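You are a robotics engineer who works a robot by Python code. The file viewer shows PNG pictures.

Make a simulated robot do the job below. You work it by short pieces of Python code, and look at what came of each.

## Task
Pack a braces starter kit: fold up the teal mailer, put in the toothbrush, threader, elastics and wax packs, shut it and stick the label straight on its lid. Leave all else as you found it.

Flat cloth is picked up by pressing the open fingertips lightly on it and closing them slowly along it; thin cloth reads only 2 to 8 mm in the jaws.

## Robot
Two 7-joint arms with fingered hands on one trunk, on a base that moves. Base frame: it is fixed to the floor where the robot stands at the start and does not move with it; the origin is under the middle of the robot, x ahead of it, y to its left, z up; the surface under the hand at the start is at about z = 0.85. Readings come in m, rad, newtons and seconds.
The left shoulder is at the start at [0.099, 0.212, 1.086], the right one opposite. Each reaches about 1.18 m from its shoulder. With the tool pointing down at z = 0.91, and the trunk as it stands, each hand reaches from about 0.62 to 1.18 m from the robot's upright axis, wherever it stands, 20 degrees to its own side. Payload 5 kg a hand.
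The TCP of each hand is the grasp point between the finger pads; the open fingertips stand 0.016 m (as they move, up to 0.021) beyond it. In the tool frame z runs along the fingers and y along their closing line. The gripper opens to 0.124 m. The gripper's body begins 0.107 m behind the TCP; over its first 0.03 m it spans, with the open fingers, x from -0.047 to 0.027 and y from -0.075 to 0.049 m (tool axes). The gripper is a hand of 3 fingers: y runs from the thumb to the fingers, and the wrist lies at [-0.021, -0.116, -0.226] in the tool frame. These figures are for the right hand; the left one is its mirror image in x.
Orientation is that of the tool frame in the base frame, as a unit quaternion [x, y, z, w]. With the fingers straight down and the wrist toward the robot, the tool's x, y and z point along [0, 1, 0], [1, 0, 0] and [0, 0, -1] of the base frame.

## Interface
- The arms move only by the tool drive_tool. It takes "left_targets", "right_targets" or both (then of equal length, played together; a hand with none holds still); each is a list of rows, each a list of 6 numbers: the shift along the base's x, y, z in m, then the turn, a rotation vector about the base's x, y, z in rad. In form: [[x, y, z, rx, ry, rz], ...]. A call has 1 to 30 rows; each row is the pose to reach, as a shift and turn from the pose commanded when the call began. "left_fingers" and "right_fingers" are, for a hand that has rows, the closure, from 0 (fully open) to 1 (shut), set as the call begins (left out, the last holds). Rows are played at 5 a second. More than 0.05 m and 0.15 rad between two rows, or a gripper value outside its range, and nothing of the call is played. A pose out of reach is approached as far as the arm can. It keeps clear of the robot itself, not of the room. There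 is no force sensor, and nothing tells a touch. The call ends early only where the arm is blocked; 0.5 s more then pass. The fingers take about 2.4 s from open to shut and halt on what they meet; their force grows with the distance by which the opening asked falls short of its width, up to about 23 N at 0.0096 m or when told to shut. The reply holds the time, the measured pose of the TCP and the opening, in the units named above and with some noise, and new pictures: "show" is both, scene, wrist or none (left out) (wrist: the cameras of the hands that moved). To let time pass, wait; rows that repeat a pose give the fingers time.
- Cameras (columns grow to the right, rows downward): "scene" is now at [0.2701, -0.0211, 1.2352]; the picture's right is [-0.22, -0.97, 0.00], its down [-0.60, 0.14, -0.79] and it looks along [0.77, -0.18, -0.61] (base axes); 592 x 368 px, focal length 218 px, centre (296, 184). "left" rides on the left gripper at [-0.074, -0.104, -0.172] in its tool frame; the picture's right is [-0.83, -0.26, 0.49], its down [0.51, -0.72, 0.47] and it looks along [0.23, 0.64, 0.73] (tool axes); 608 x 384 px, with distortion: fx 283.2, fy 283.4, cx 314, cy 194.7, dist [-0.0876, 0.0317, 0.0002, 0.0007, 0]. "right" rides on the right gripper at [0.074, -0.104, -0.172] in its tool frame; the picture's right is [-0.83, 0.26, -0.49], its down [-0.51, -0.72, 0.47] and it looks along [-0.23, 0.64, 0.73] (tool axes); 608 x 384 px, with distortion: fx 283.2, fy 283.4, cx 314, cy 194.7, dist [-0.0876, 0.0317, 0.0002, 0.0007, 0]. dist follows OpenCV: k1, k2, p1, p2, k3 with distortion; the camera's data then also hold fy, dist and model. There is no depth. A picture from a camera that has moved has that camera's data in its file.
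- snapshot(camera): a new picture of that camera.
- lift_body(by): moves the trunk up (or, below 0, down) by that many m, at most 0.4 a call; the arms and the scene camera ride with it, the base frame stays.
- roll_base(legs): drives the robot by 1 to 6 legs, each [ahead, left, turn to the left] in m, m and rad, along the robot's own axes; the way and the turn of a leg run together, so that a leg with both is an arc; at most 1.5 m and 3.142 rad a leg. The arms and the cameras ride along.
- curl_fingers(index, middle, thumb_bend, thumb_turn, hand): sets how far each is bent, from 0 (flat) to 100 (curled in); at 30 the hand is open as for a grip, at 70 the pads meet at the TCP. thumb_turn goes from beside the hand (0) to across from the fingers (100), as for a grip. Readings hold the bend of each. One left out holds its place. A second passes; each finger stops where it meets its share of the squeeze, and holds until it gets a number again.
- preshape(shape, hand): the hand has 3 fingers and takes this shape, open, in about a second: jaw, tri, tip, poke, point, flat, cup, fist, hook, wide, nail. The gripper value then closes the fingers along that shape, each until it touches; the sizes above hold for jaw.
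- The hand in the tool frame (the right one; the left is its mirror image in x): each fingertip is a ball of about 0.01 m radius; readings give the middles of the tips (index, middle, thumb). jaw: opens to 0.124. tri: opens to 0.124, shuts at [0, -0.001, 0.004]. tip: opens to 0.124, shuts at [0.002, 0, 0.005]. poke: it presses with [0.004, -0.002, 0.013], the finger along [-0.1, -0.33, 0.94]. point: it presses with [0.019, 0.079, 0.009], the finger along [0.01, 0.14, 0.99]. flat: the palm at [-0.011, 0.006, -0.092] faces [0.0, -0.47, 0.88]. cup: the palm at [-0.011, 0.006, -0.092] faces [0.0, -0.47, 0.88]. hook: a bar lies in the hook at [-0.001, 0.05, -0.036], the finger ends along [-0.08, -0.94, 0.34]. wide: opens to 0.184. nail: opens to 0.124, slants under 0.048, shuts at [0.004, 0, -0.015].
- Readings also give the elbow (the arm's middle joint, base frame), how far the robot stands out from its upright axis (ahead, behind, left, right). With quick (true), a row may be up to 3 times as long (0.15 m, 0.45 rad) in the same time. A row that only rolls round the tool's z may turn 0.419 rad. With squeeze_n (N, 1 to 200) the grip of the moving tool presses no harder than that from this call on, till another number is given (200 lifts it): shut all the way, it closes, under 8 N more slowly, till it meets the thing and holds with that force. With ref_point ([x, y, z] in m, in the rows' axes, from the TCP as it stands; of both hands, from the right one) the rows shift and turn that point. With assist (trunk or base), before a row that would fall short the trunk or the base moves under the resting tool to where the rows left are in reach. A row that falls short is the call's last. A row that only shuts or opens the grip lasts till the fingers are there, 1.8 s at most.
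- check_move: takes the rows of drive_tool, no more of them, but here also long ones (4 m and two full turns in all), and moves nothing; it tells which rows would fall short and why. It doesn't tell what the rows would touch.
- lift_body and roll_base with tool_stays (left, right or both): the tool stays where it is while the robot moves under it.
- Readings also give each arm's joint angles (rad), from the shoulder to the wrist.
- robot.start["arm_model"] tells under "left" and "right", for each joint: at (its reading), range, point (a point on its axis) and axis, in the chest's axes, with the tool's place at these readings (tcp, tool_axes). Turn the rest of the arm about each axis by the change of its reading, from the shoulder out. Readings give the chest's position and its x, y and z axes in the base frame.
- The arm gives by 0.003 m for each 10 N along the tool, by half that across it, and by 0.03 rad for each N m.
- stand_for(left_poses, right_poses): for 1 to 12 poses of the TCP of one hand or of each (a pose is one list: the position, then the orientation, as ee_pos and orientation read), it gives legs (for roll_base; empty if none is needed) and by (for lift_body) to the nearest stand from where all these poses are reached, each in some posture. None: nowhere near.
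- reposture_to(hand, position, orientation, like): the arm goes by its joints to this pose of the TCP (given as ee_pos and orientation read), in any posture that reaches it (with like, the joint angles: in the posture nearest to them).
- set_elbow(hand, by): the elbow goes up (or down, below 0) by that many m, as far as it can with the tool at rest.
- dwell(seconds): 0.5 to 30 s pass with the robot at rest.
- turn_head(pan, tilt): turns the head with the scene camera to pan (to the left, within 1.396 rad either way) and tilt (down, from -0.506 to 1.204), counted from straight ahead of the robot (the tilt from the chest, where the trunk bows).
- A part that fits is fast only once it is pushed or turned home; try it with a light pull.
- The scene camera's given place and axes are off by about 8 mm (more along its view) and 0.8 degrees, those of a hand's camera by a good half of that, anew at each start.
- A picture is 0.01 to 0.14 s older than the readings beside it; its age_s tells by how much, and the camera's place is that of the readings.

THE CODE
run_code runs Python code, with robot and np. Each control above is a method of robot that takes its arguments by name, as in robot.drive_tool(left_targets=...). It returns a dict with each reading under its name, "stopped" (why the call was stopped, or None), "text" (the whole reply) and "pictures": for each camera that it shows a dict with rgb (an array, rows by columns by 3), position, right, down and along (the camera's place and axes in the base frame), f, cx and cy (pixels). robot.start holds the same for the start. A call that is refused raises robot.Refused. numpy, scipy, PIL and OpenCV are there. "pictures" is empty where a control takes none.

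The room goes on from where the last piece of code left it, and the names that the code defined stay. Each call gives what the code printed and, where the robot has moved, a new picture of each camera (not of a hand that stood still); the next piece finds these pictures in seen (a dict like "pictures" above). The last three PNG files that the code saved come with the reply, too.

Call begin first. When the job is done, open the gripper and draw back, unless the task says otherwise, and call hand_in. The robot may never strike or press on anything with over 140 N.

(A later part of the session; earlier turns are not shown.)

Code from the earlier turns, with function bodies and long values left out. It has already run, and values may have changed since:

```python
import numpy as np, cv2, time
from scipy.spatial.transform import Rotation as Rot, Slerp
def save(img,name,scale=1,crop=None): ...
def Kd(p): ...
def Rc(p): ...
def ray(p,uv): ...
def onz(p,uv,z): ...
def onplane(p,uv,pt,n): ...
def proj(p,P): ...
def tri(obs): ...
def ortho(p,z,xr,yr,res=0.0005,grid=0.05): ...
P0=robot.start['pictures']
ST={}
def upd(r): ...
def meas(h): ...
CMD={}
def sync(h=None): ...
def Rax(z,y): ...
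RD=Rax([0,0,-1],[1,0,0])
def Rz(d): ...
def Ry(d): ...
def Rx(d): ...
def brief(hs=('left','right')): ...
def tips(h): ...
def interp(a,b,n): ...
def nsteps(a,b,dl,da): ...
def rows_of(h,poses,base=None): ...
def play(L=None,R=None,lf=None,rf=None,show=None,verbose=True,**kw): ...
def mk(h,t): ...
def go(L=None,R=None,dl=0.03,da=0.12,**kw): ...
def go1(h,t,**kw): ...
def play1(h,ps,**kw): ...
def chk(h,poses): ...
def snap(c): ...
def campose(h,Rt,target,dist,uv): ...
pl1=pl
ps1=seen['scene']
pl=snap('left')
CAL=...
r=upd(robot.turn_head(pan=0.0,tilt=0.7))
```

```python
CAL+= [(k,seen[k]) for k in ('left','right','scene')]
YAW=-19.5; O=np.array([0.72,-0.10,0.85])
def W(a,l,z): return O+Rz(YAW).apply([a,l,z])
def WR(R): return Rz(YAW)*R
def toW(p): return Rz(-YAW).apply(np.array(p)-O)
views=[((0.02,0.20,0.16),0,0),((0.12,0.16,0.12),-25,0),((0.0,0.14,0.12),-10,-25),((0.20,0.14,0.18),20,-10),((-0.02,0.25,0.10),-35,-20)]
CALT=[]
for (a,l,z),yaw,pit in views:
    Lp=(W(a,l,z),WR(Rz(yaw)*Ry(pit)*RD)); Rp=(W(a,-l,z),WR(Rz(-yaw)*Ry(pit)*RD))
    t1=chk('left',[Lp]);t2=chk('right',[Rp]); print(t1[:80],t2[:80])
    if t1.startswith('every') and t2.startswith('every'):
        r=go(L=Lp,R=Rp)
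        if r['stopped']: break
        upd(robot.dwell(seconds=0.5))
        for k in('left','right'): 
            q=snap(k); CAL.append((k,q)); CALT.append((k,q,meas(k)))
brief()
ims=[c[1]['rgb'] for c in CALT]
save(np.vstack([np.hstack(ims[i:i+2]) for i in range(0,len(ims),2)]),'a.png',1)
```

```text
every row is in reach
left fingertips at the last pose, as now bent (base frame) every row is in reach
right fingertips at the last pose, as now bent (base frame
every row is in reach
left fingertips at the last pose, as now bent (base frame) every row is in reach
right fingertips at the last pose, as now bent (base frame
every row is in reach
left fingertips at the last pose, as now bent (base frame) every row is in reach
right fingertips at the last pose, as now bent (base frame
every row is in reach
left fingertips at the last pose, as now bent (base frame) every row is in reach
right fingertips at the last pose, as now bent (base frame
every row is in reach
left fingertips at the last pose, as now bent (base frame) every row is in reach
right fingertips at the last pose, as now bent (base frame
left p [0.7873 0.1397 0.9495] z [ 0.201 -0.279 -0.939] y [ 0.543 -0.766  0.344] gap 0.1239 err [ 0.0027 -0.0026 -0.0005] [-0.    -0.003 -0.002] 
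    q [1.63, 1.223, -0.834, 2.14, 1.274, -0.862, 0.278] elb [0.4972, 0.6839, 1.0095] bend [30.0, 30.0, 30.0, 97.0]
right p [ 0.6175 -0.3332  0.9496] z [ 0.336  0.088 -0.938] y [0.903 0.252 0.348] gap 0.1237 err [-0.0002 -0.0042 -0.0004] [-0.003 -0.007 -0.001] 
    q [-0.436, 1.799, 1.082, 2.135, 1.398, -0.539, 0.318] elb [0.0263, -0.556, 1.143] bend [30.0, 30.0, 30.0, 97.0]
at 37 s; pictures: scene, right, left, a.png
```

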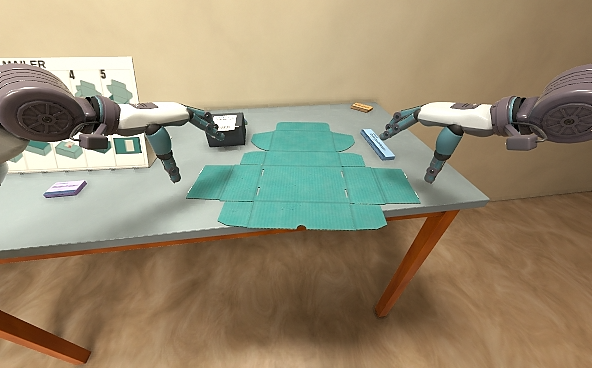

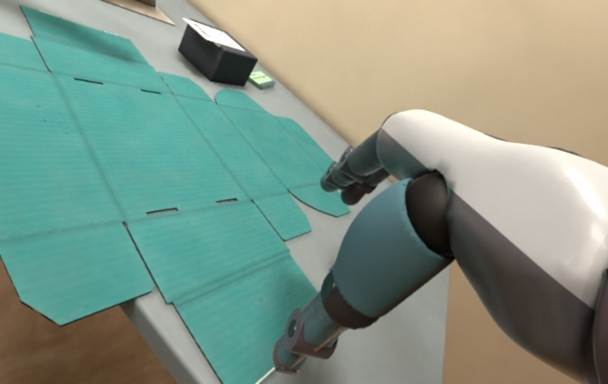

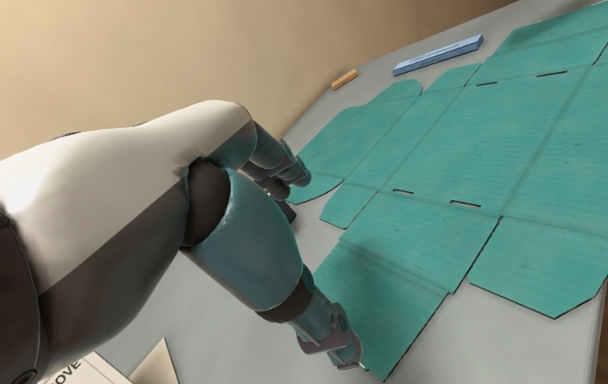

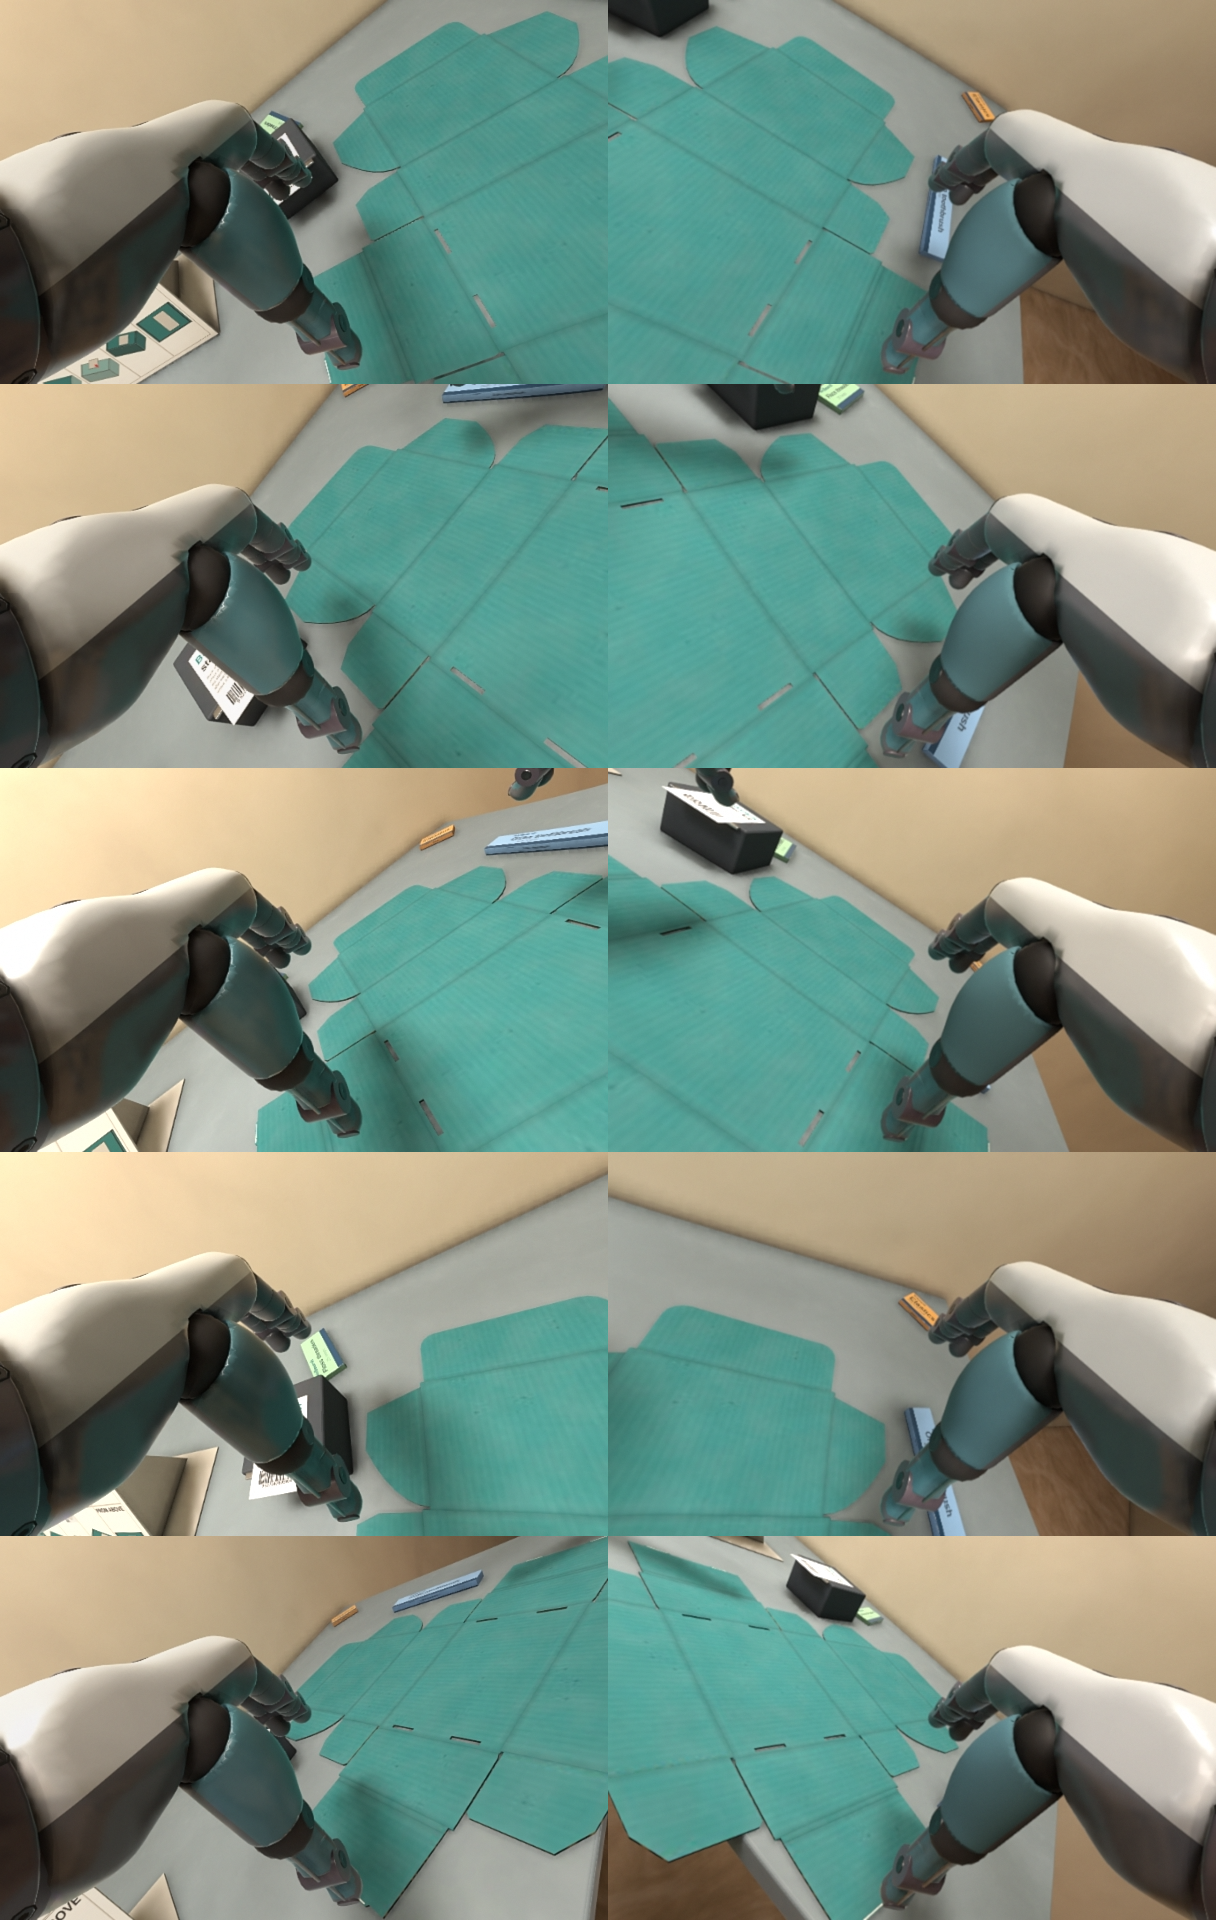

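```python
import pickle
pickle.dump((CAL,[(k,q,(m[0],m[1].as_quat())) for k,q,m in CALT]),open('cal.pkl','wb'))
def camW(p):
    q=dict(p); Ri=Rz(-YAW)
    q['position']=toW(p['position'])
    for k in('right','down','along'): q[k]=Ri.apply(p[k])
    return q
print(len(CAL),[k for k,_ in CAL])
ims=[ortho(camW(CAL[i][1]),0.002,(-0.2,0.45),(-0.35,0.35),res=0.001) for i in (7,8,9,10,11,18)]
save(np.vstack([np.hstack(ims[:3]),np.hstack(ims[3:])]),'a.png',0.9)
```

```text
20 ['left', 'left', 'left', 'right', 'scene', 'scene', 'scene', 'left', 'right', 'scene', 'left', 'right', 'left', 'right', 'left', 'right', 'left', 'right', 'left', 'right']
at 37 s; pictures: a.png
```

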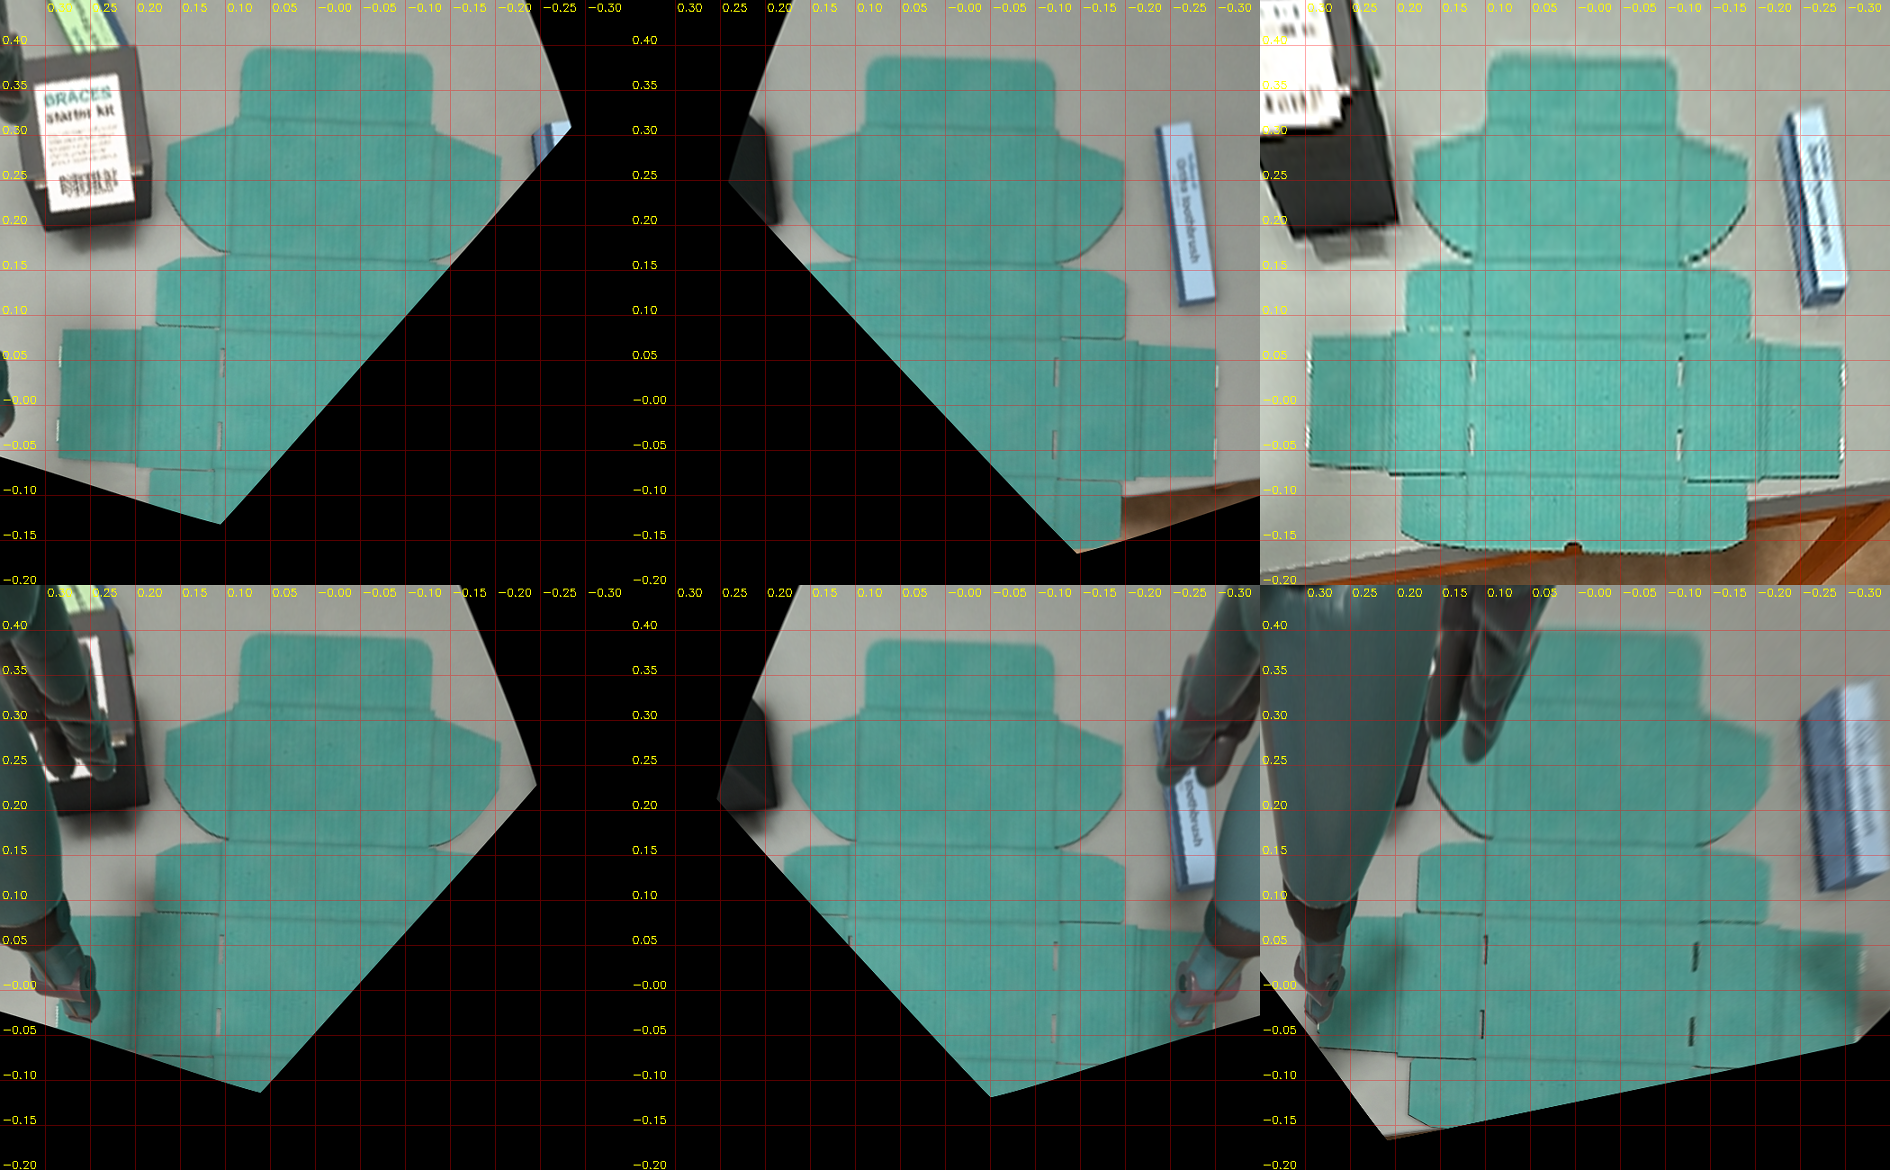

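```python
from scipy.optimize import least_squares
from scipy.ndimage import map_coordinates
HM={'left':np.array([(0,140),(130,115),(200,92),(245,96),(262,120),(305,145),(318,180),(300,200),(296,215),(312,262),(352,308),(368,360),(355,378),(325,368),(292,335),(255,315),(185,262),(110,335),(40,384),(0,384)]),
    'right':np.array([(608,145),(490,125),(420,102),(385,106),(372,128),(325,155),(314,185),(345,215),(322,272),(280,315),(266,360),(285,380),(340,355),(400,318),(452,272),(520,345),(590,384),(608,384)])}
def teal(rgb):
    f=cv2.GaussianBlur(rgb.astype(np.float32),(0,0),0.5)
    t=(f[...,1]-f[...,0])/(f[...,1]+f[...,0]+20)
    return np.clip((t-0.01)/0.22,0,1)
def corr(p,x):
    R=Rc(p); q=dict(p); q['position']=np.array(p['position'])+R@x[:3]
    R2=R@Rot.from_rotvec(x[3:6]).as_matrix(); q['right'],q['down'],q['along']=R2.T; return q
def fproj(p,P):
    K,d=Kd(p); c=(P-p['position'])@np.array([p['right'],p['down'],p['along']]).T
    x=c[:,0]/c[:,2];y=c[:,1]/c[:,2];r2=x*x+y*y;f=1+d[0]*r2+d[1]*r2*r2
    u=K[0,0]*(x*f+2*d[2]*x*y+d[3]*(r2+2*x*x))+K[0,2]; v=K[1,1]*(y*f+d[2]*(r2+2*y*y)+2*d[3]*x*y)+K[1,2]
    u[c[:,2]<0.01]=-1e3
    return u,v
idx=[1,2,3,4,5,6,7,8,9]+list(range(10,20))
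VW=[(CAL[i][0],camW(CAL[i][1])) for i in idx]
TT=[teal(p['rgb']) for k,p in VW]
MK=[]
for k,p in VW:
    m=np.ones(p['rgb'].shape[:2],np.uint8)
    if k in HM: cv2.fillPoly(m,[HM[k]],0)
    m[:3]=0;m[-3:]=0;m[:,:3]=0;m[:,-3:]=0
    MK.append(m)
MK[3][:190,:200]=0
# edge band from the scene view
A,Lg=np.meshgrid(np.arange(-0.19,0.42,0.002),np.arange(-0.33,0.33,0.002),indexing='ij')
G=np.stack([A.ravel(),Lg.ravel(),np.zeros(A.size)],1)
u,v=fproj(corr(VW[8][1],np.zeros(6)),G+[0,0,0.002]); ref=map_coordinates(TT[8],[v,u],order=1).reshape(A.shape)>0.5
ref=cv2.morphologyEx(ref.astype(np.uint8),cv2.MORPH_CLOSE,np.ones((4,4)))
band=(cv2.dilate(ref,np.ones((15,15)))-cv2.erode(ref,np.ones((15,15)))).astype(bool)
G=G[band.ravel()]; print(len(G))
ci={'left':0,'right':6,'scene':12}
x=np.zeros(19); x[18]=0.002
sig=np.r_[[0.005]*3,[0.008]*3,[0.005]*3,[0.008]*3,[0.008]*3,[0.014]*3]
for bl in (4,2,1.0,0.7):
    TB=[cv2.GaussianBlur(t,(0,0),bl*(0.5 if k=='scene' else 1)) for t,(k,p) in zip(TT,VW)]
    val=[]
    for (k,p),m in zip(VW,MK):
        u,v=fproj(corr(p,x[ci[k]:ci[k]+6]),G+[0,0,x[18]])
        val.append(map_coordinates(cv2.erode(m,np.ones((7,7))),[v,u],order=0)>0)
    val=np.array(val); cnt=val.sum(0).clip(1)
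    def res(x):
        S=[]
        for (k,p),t in zip(VW,TB):
            u,v=fproj(corr(p,x[ci[k]:ci[k]+6]),G+[0,0,x[18]]); S.append(map_coordinates(t,[v,u],order=1,mode='nearest'))
        S=np.array(S); m=(S*val).sum(0)/cnt
        return np.r_[((S-m))[val],x[:18]/sig*0.3]
    o=least_squares(res,x,loss='soft_l1',f_scale=0.2,diff_step=None,x_scale=0.005,max_nfev=15,jac='2-point'); x=o.x
    print(bl,o.cost,x)
XC=x.copy()
def fix(k,p): return corr(p,XC[ci[k]:ci[k]+6])
ims=[ortho(fix(CAL[i][0],camW(CAL[i][1])),XC[18],(-0.2,0.45),(-0.35,0.35),res=0.001) for i in (7,8,9,10,19,18)]
save(np.vstack([np.hstack(ims[:3]),np.hstack(ims[3:])]),'a.png',0.9)
```

```text
20087
4 350.8315681179756 [ 0.0004 -0.0001 -0.002  -0.0166  0.0027  0.0004 -0.0007 -0.0001 -0.0035 -0.0106 -0.0021  0.0012  0.0013  0.0011  0.0073 -0.0033  0.0081  0.0057  0.0013]
2 371.79319788503466 [ 0.0004 -0.0004 -0.0023 -0.0161  0.0002  0.0001 -0.0005  0.0005 -0.0036 -0.0075 -0.0006  0.0019  0.0014  0.0014  0.0063 -0.0011  0.0074  0.0051  0.0013]
1.0 416.9647422023635 [ 0.0002 -0.0005 -0.0025 -0.0157 -0.0009 -0.0002 -0.0004  0.0003 -0.0039 -0.0064  0.0001  0.0019  0.0013  0.0015  0.0058  0.      0.0071  0.0047  0.0016]
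0.7 435.9507392117123 [ 0.0002 -0.0004 -0.0026 -0.0155 -0.0012 -0.0004 -0.0005  0.0002 -0.004  -0.0062  0.0004  0.0018  0.0012  0.0015  0.0057  0.0003  0.007   0.0046  0.0017]
at 37 s; pictures: a.png
```

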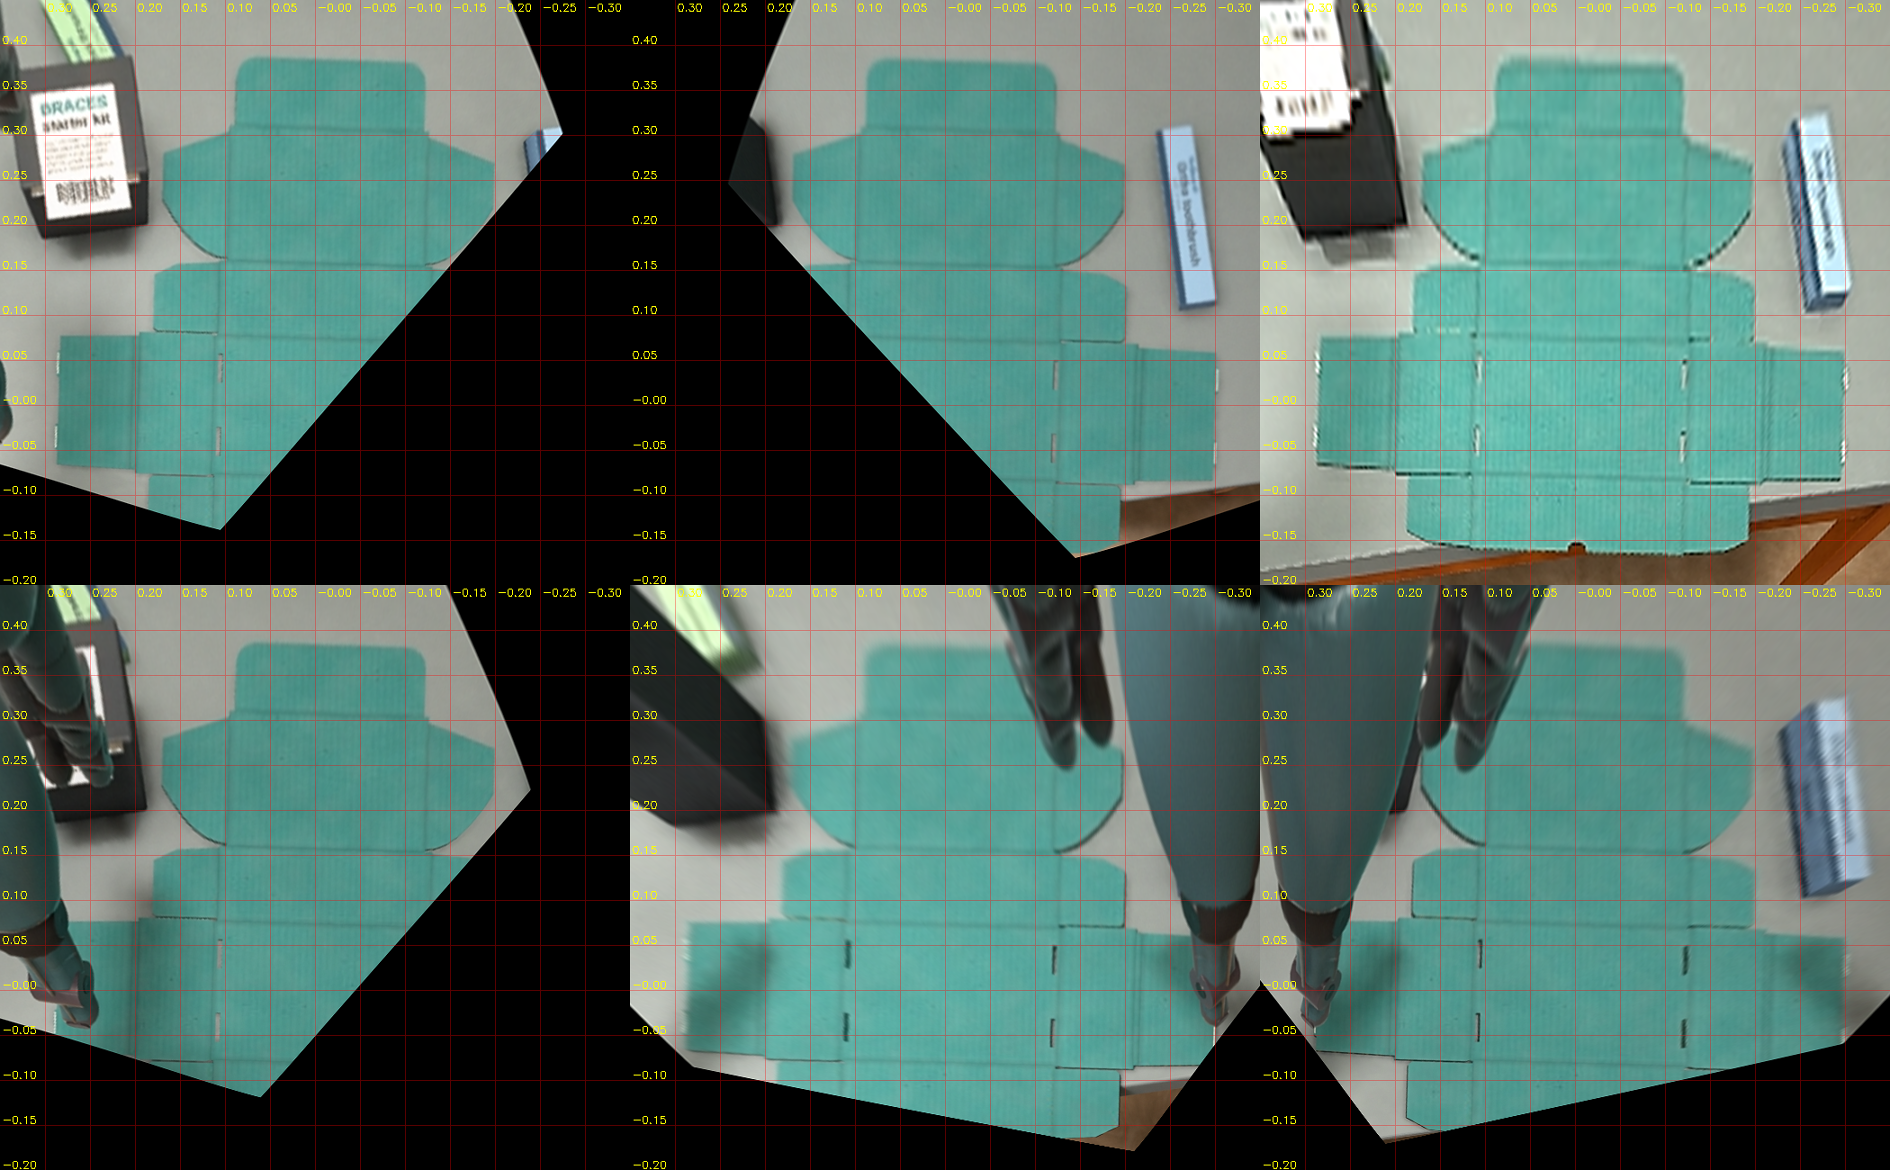

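```python
np.save('XC.npy',XC)
O=W(-0.004,-0.007,0); YAW=-21.2
def fused(xr,yr,res,ids,z):
    acc=0;ws=0
    xs=np.arange(xr[1],xr[0],-res); ys=np.arange(yr[1],yr[0],-res)
    X,Y=np.meshgrid(xs,ys,indexing='ij')
    for i in ids:
        k,p=CAL[i]; q=fix(k,camW(p)); im=ortho(q,z,xr,yr,res,grid=0).astype(float)
        m=np.ones(p['rgb'].shape,np.uint8)*255
        if k in HM: cv2.fillPoly(m,[HM[k]],(0,0,0))
        m[:3]=0;m[-3:]=0;m[:,:3]=0;m[:,-3:]=0
        mm=ortho(dict(q,rgb=m),z,xr,yr,res,grid=0)[...,0]>250
        d=np.sqrt((X-q['position'][0])**2+(Y-q['position'][1])**2+q['position'][2]**2)
        w=mm*(q['position'][2]/d)**4/d**4
        acc=acc+im*w[...,None]; ws=ws+w
    return (acc/(ws[...,None]+1e-9)).clip(0,255).astype(np.uint8)
def addgrid(im,xr,yr,res,grid=0.02):
    ov=im.copy()
    for gx in np.arange(np.ceil(xr[0]/grid)*grid,xr[1],grid):
        r=int(round((xr[1]-gx)/res)); cv2.line(ov,(0,r),(im.shape[1],r),(255,0,0),1)
    for gy in np.arange(np.ceil(yr[0]/grid)*grid,yr[1],grid):
        cc=int(round((yr[1]-gy)/res)); cv2.line(ov,(cc,0),(cc,im.shape[0]),(255,0,0),1)
    im=cv2.addWeighted(im,0.75,ov,0.25,0)
    for gx in np.arange(np.ceil(xr[0]/grid)*grid,xr[1],grid): cv2.putText(im,'%.2f'%gx,(2,int(round((xr[1]-gx)/res))-2),0,0.4,(255,255,0),1)
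    for gy in np.arange(np.ceil(yr[0]/grid)*grid,yr[1],grid): cv2.putText(im,'%d'%round(gy*100),(int(round((yr[1]-gy)/res))+2,12),0,0.4,(255,255,0),1)
    return im
xr=(-0.2,0.42);yr=(-0.32,0.32)
FU=fused(xr,yr,0.0004,[1,2,3,7,8]+list(range(10,20)),0.0017)
f2=np.clip((FU.astype(float)-120)*1.8+128,0,255).astype(np.uint8)
save(addgrid(f2,xr,yr,0.0004),'a.png')
```

```text
at 37 s; pictures: a.png
```

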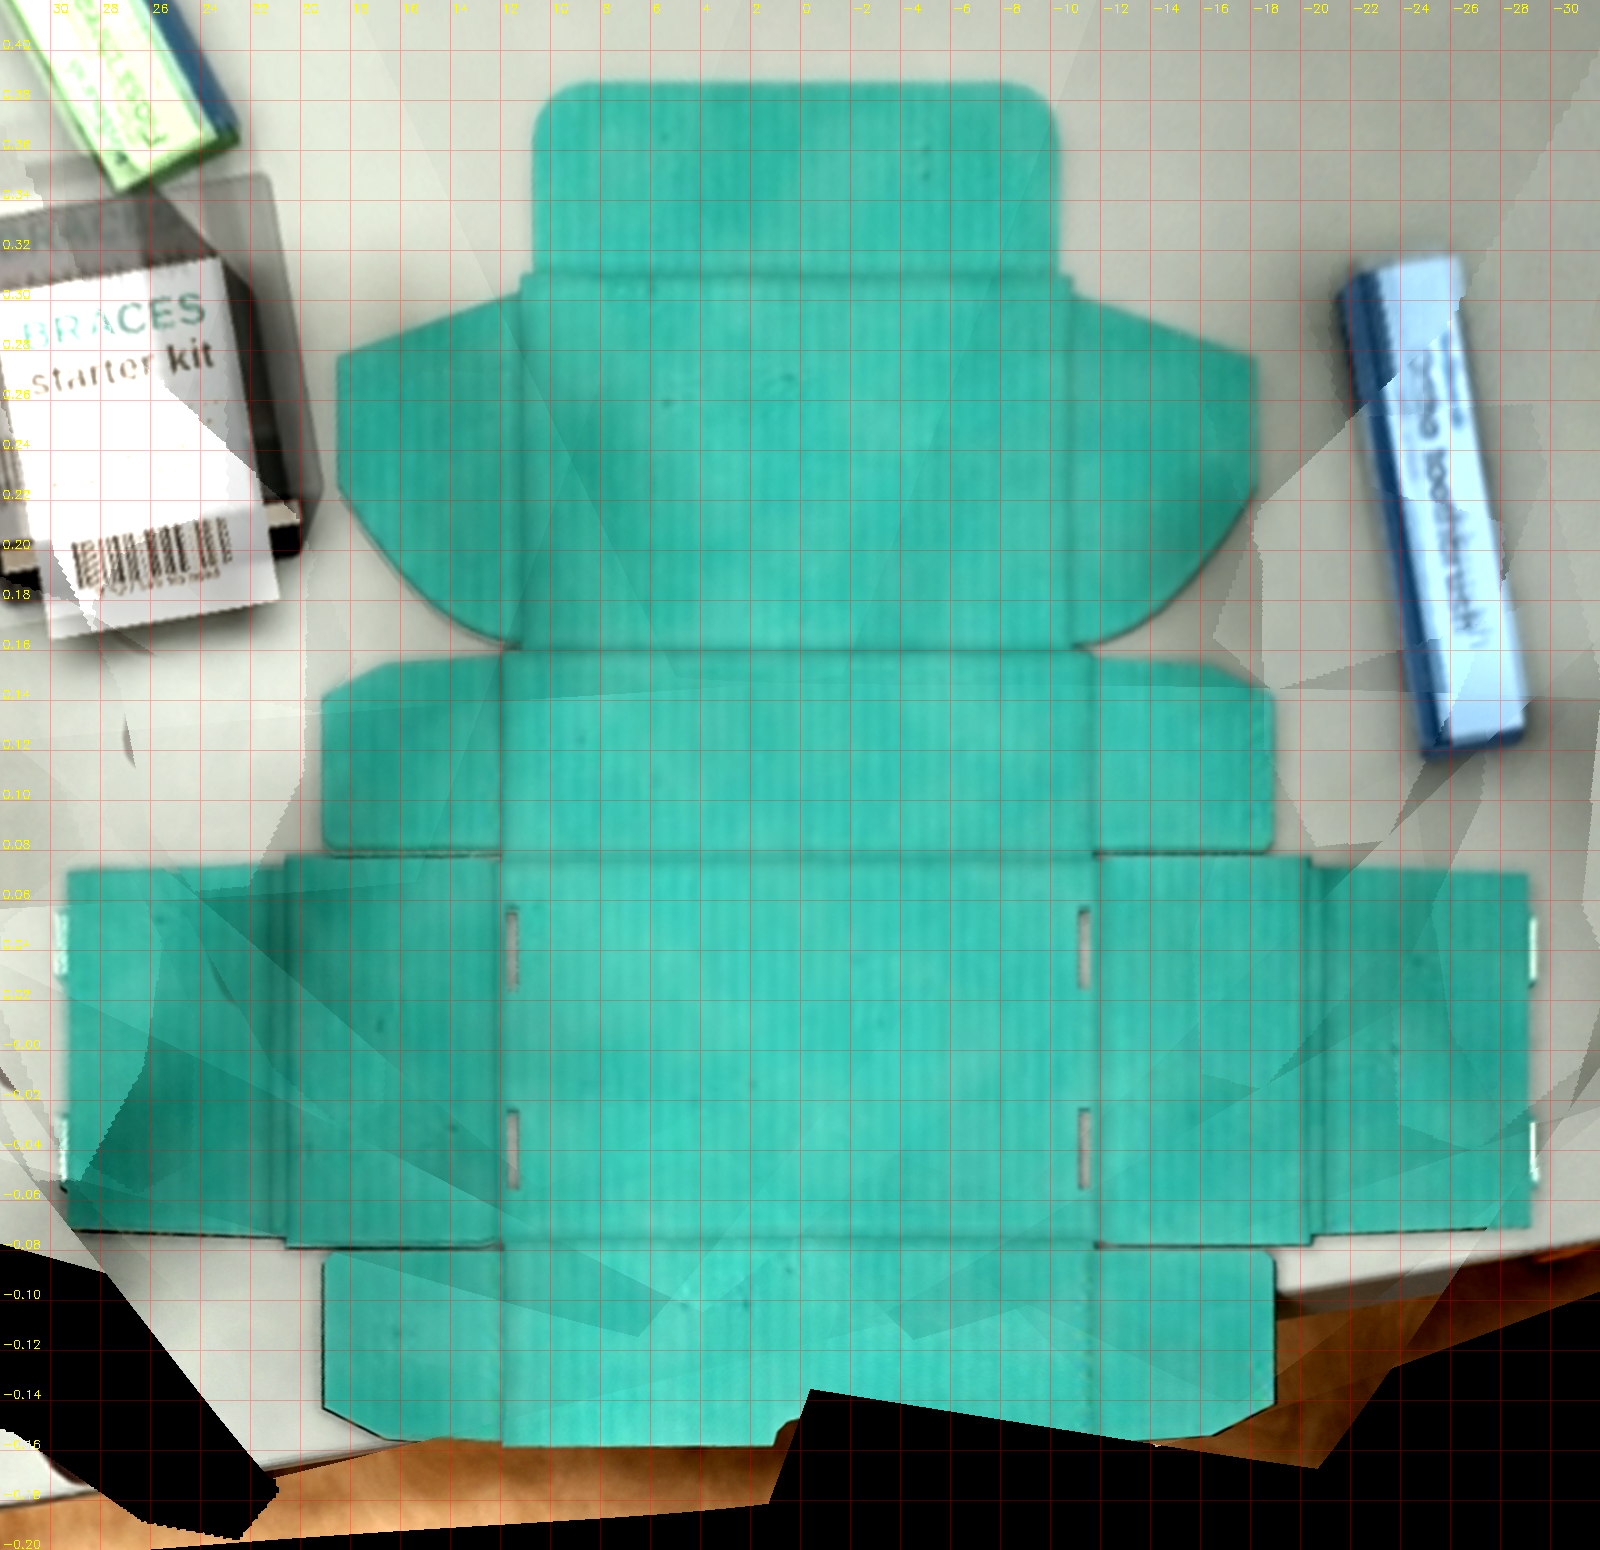

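```python
O=W(0,0.001,0)
go(L=(W(0.0,0.30,0.22),WR(RD)),R=(W(-0.02,-0.22,0.2),WR(Rz(40)*RD)))
T=(W(-0.10,0.0,0.2),WR(Rz(90)*RD)); print(chk('right',[T]))
go(R=T); brief()
r=upd(robot.turn_head(pan=0.0,tilt=0.25))
def toolview(p,h,k='scene',res=0.0005):
    P,R=meas(h); q=fix(k,p); Ri=R.inv()
    # picture plane: tool x=0 ; rows = tool z (down), cols = -tool y
    M=np.array([[0,0,-1.],[0,1,0],[1,0,0]])
    q=dict(q); q['position']=M@Ri.apply(q['position']-P)
    for kk in('right','down','along'): q[kk]=M@Ri.apply(q[kk])
    return ortho(q,0.0,(-0.04,0.20),(-0.14,0.14),res,grid=0.02)
HV={}
for sh,c in (('jaw',0),('jaw',1),('nail',0),('nail',0.7),('nail',1),('poke',None),('point',None),('tip',1),('flat',None)):
    if sh!=ST['right_shape']: upd(robot.preshape(shape=sh,hand='right'))
    if c is not None: play(R=[CMD['right']]*2,rf=c); upd(robot.dwell(seconds=1.5))
    p=snap('scene'); HV[sh,c]=toolview(p,'right'); print(sh,c,ST['right_bend'],ST['right_fingertips'],ST['right_finger_gap'])
ims=list(HV.values())
save(np.vstack([np.hstack(ims[i:i+3]) for i in (0,3,6)]),'a.png')
```

```text
every row is in reach
right fingertips at the last pose, as now bent (base frame): [[0.638, 0.0, 1.045], [0.662, -0.008, 1.044], [0.595, -0.137, 1.047]]
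left p [0.8222 0.174  1.0717] z [ 0.001  0.003 -1.   ] y [ 0.931 -0.364 -0.001] gap 0.1239 err [-0.0005 -0.0014  0.0017] [ 0.003 -0.001 -0.003] 
    q [2.046, 0.979, -0.883, 1.948, 1.194, -1.684, 0.759] elb [0.5903, 0.5886, 1.0619] bend [30.0, 30.0, 30.0, 97.0]
right p [ 0.6216 -0.0722  1.0465] z [-0.005 -0.003 -1.   ] y [ 0.36   0.933 -0.005] gap 0.1237 err [ 0.0006 -0.004  -0.0035] [-0.003  0.005  0.002] 
    q [-0.461, 2.37, 1.379, 1.923, 2.229, -1.012, -0.49] elb [0.267, -0.4765, 1.2477] bend [30.0, 30.0, 30.0, 97.0]
jaw 0 [30.0, 30.0, 30.0, 97.0] [[0.0093, 0.0713, 0.004], [-0.0163, 0.0718, 0.0054], [0.0001, -0.0718, 0.0022]] 0.1237
jaw 1 [71.0, 72.0, 72.0, 100.0] [[0.0106, 0.0036, 0.004], [-0.0152, 0.0021, 0.0032], [-0.0012, -0.0044, 0.0026]] 0.0
nail 0 [30.0, 93.0, 33.0, 97.0] [[0.0011, 0.0703, 0.0026], [-0.0133, -0.0039, -0.0575], [0.0006, -0.0731, 0.0014]] 0.1181
nail 0.7 [70.0, 93.0, 50.0, 100.0] [[0.0034, 0.0284, -0.0156], [-0.0138, -0.0032, -0.0559], [0.0029, -0.0289, -0.016]] 0.0371
nail 1 [76.0, 100.0, 55.0, 100.0] [[0.0072, 0.0053, -0.0154], [-0.0127, -0.0033, -0.0709], [0.002, -0.009, -0.0178]] 0.0
poke None [67.0, 92.0, 100.0, 93.0] [[0.0041, 0.0083, 0.0063], [-0.0134, -0.0041, -0.0547], [0.0155, 0.0, -0.0447]] 0.0
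point None [28.0, 97.0, 100.0, 70.0] [[0.0191, 0.0779, -0.0009], [-0.0131, -0.0101, -0.0638], [0.0239, 0.0413, -0.0351]] 0.0
tip 1 [70.0, 100.0, 70.0, 100.0] [[0.0036, 0.0045, 0.0055], [-0.0133, -0.0032, -0.0719], [-0.0007, -0.0082, 0.0023]] 0.0
flat None [1.0, 2.0, 33.0, 21.0] [[0.0144, 0.1169, -0.0278], [-0.0149, 0.1268, -0.019], [0.0549, 0.0672, -0.0566]] 0.1192
at 74 s; pictures: scene, right, left, a.png
```

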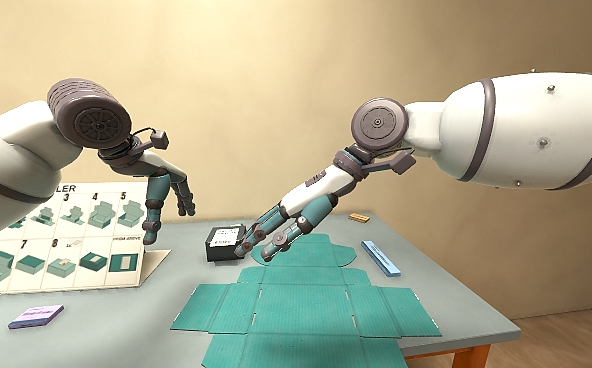

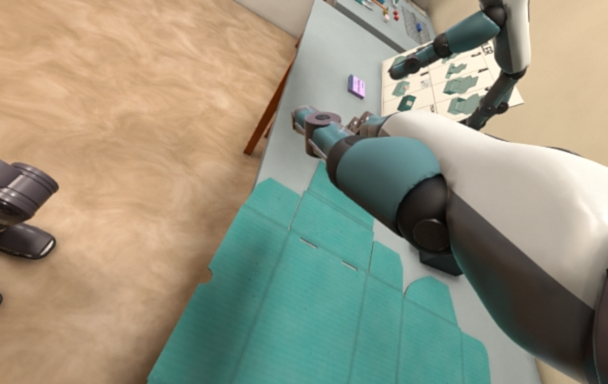

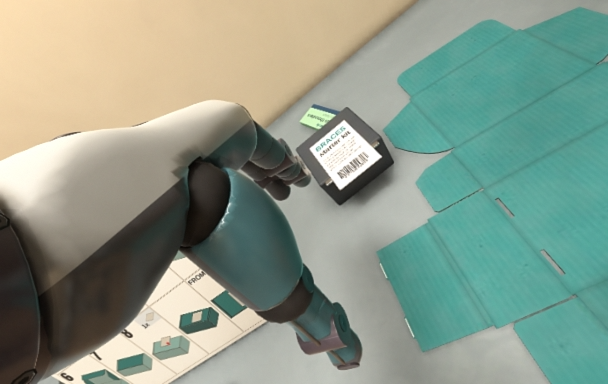

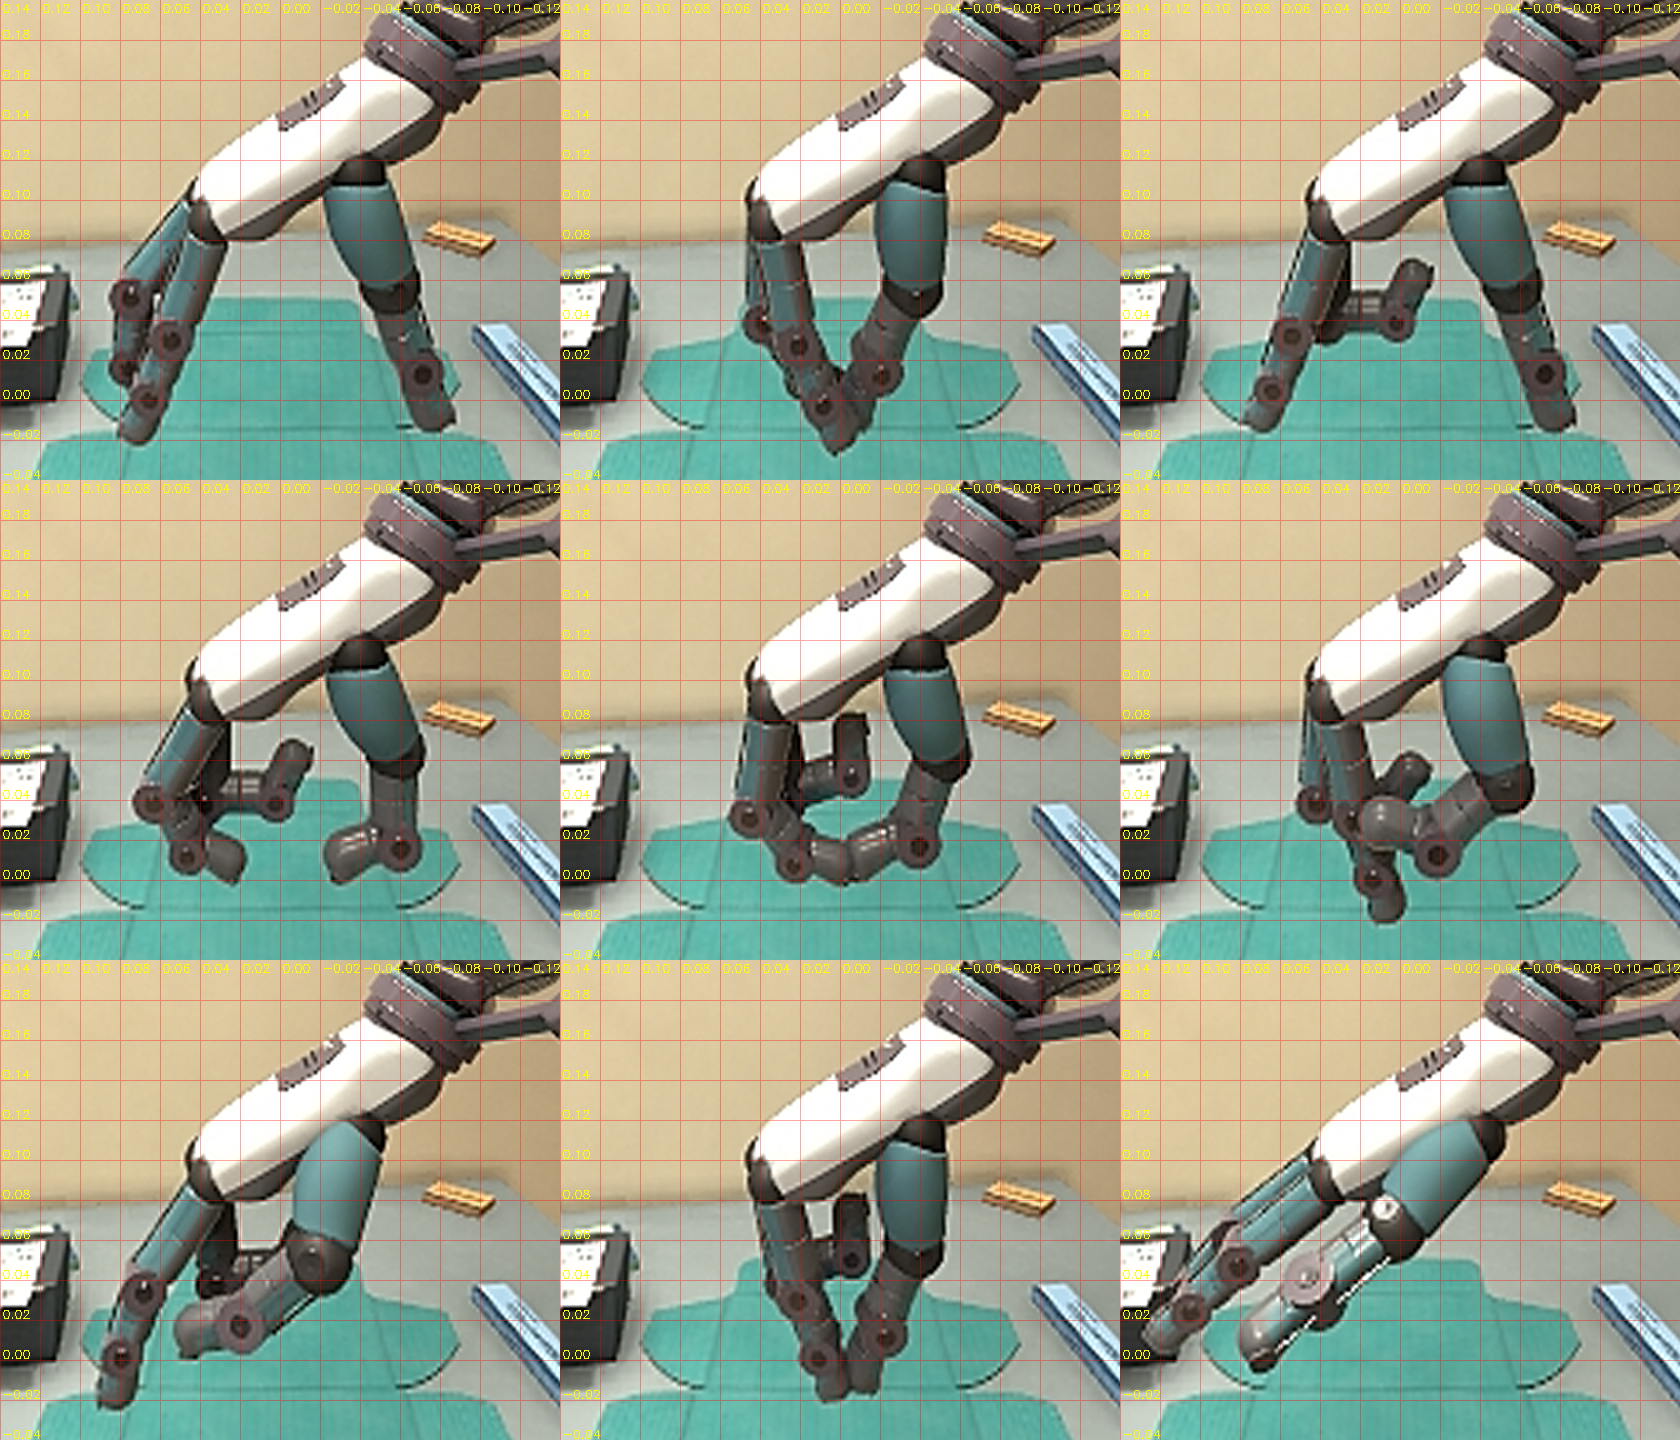

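```python
upd(robot.preshape(shape='jaw',hand='right'))
FS=[];ims=[]
for i,m,tb,tt in [(0,0,0,97),(15,15,15,97),(30,30,30,97),(45,45,45,97),(60,60,60,97),(60,60,30,0),(75,75,0,0),(90,90,0,50),(100,100,15,75)]:
    r=upd(robot.curl_fingers(index=i,middle=m,thumb_bend=tb,thumb_turn=tt,hand='right')); upd(robot.dwell(seconds=0.6))
    print((i,m,tb,tt),ST['right_bend'],ST['right_fingertips']); FS.append((ST['right_bend'],ST['right_fingertips']))
    ims.append(toolview(snap('scene'),'right'))
save(np.vstack([np.hstack(ims[i:i+3]) for i in (0,3,6)]),'a.png')
upd(robot.preshape(shape='jaw',hand='right'))
```

```text
(0, 0, 0, 97) [2.0, 4.0, 6.0, 95.0] [[0.0158, 0.1147, -0.0246], [-0.0156, 0.1243, -0.0193], [0.0081, -0.0965, -0.0096]]
(15, 15, 15, 97) [15.0, 15.0, 18.0, 97.0] [[0.0118, 0.0979, -0.0103], [-0.0149, 0.1047, -0.0037], [0.0059, -0.0866, -0.0037]]
(30, 30, 30, 97) [31.0, 30.0, 30.0, 95.0] [[0.0087, 0.07, 0.0052], [-0.0159, 0.0716, 0.0046], [0.0063, -0.0722, 0.0024]]
(45, 45, 45, 97) [30.0, 45.0, 44.0, 97.0] [[0.0089, 0.0699, 0.0043], [-0.0159, 0.0484, 0.0054], [0.0048, -0.0502, 0.0046]]
(60, 60, 60, 97) [57.0, 60.0, 59.0, 99.0] [[0.0092, 0.0281, 0.0062], [-0.0157, 0.0252, 0.005], [0.0049, -0.0267, 0.0032]]
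(60, 60, 30, 0) [60.0, 60.0, 34.0, 70.0] [[0.0085, 0.0254, 0.0048], [-0.0157, 0.0252, 0.005], [0.0542, -0.074, -0.008]]
(75, 75, 0, 0) [75.0, 75.0, 7.0, 38.0] [[0.0084, -0.0039, -0.0044], [-0.0151, -0.0022, -0.0057], [0.1029, -0.081, -0.0493]]
(90, 90, 0, 50) [84.0, 88.0, 6.0, 46.0] [[0.007, -0.0195, -0.0281], [-0.0139, -0.0183, -0.0392], [0.0895, -0.0884, -0.0366]]
(100, 100, 15, 75) [93.0, 100.0, 15.0, 76.0] [[0.0071, -0.0181, -0.0535], [-0.0138, -0.01, -0.0688], [0.0471, -0.088, -0.0098]]
at 92 s; pictures: scene, right, a.png
```

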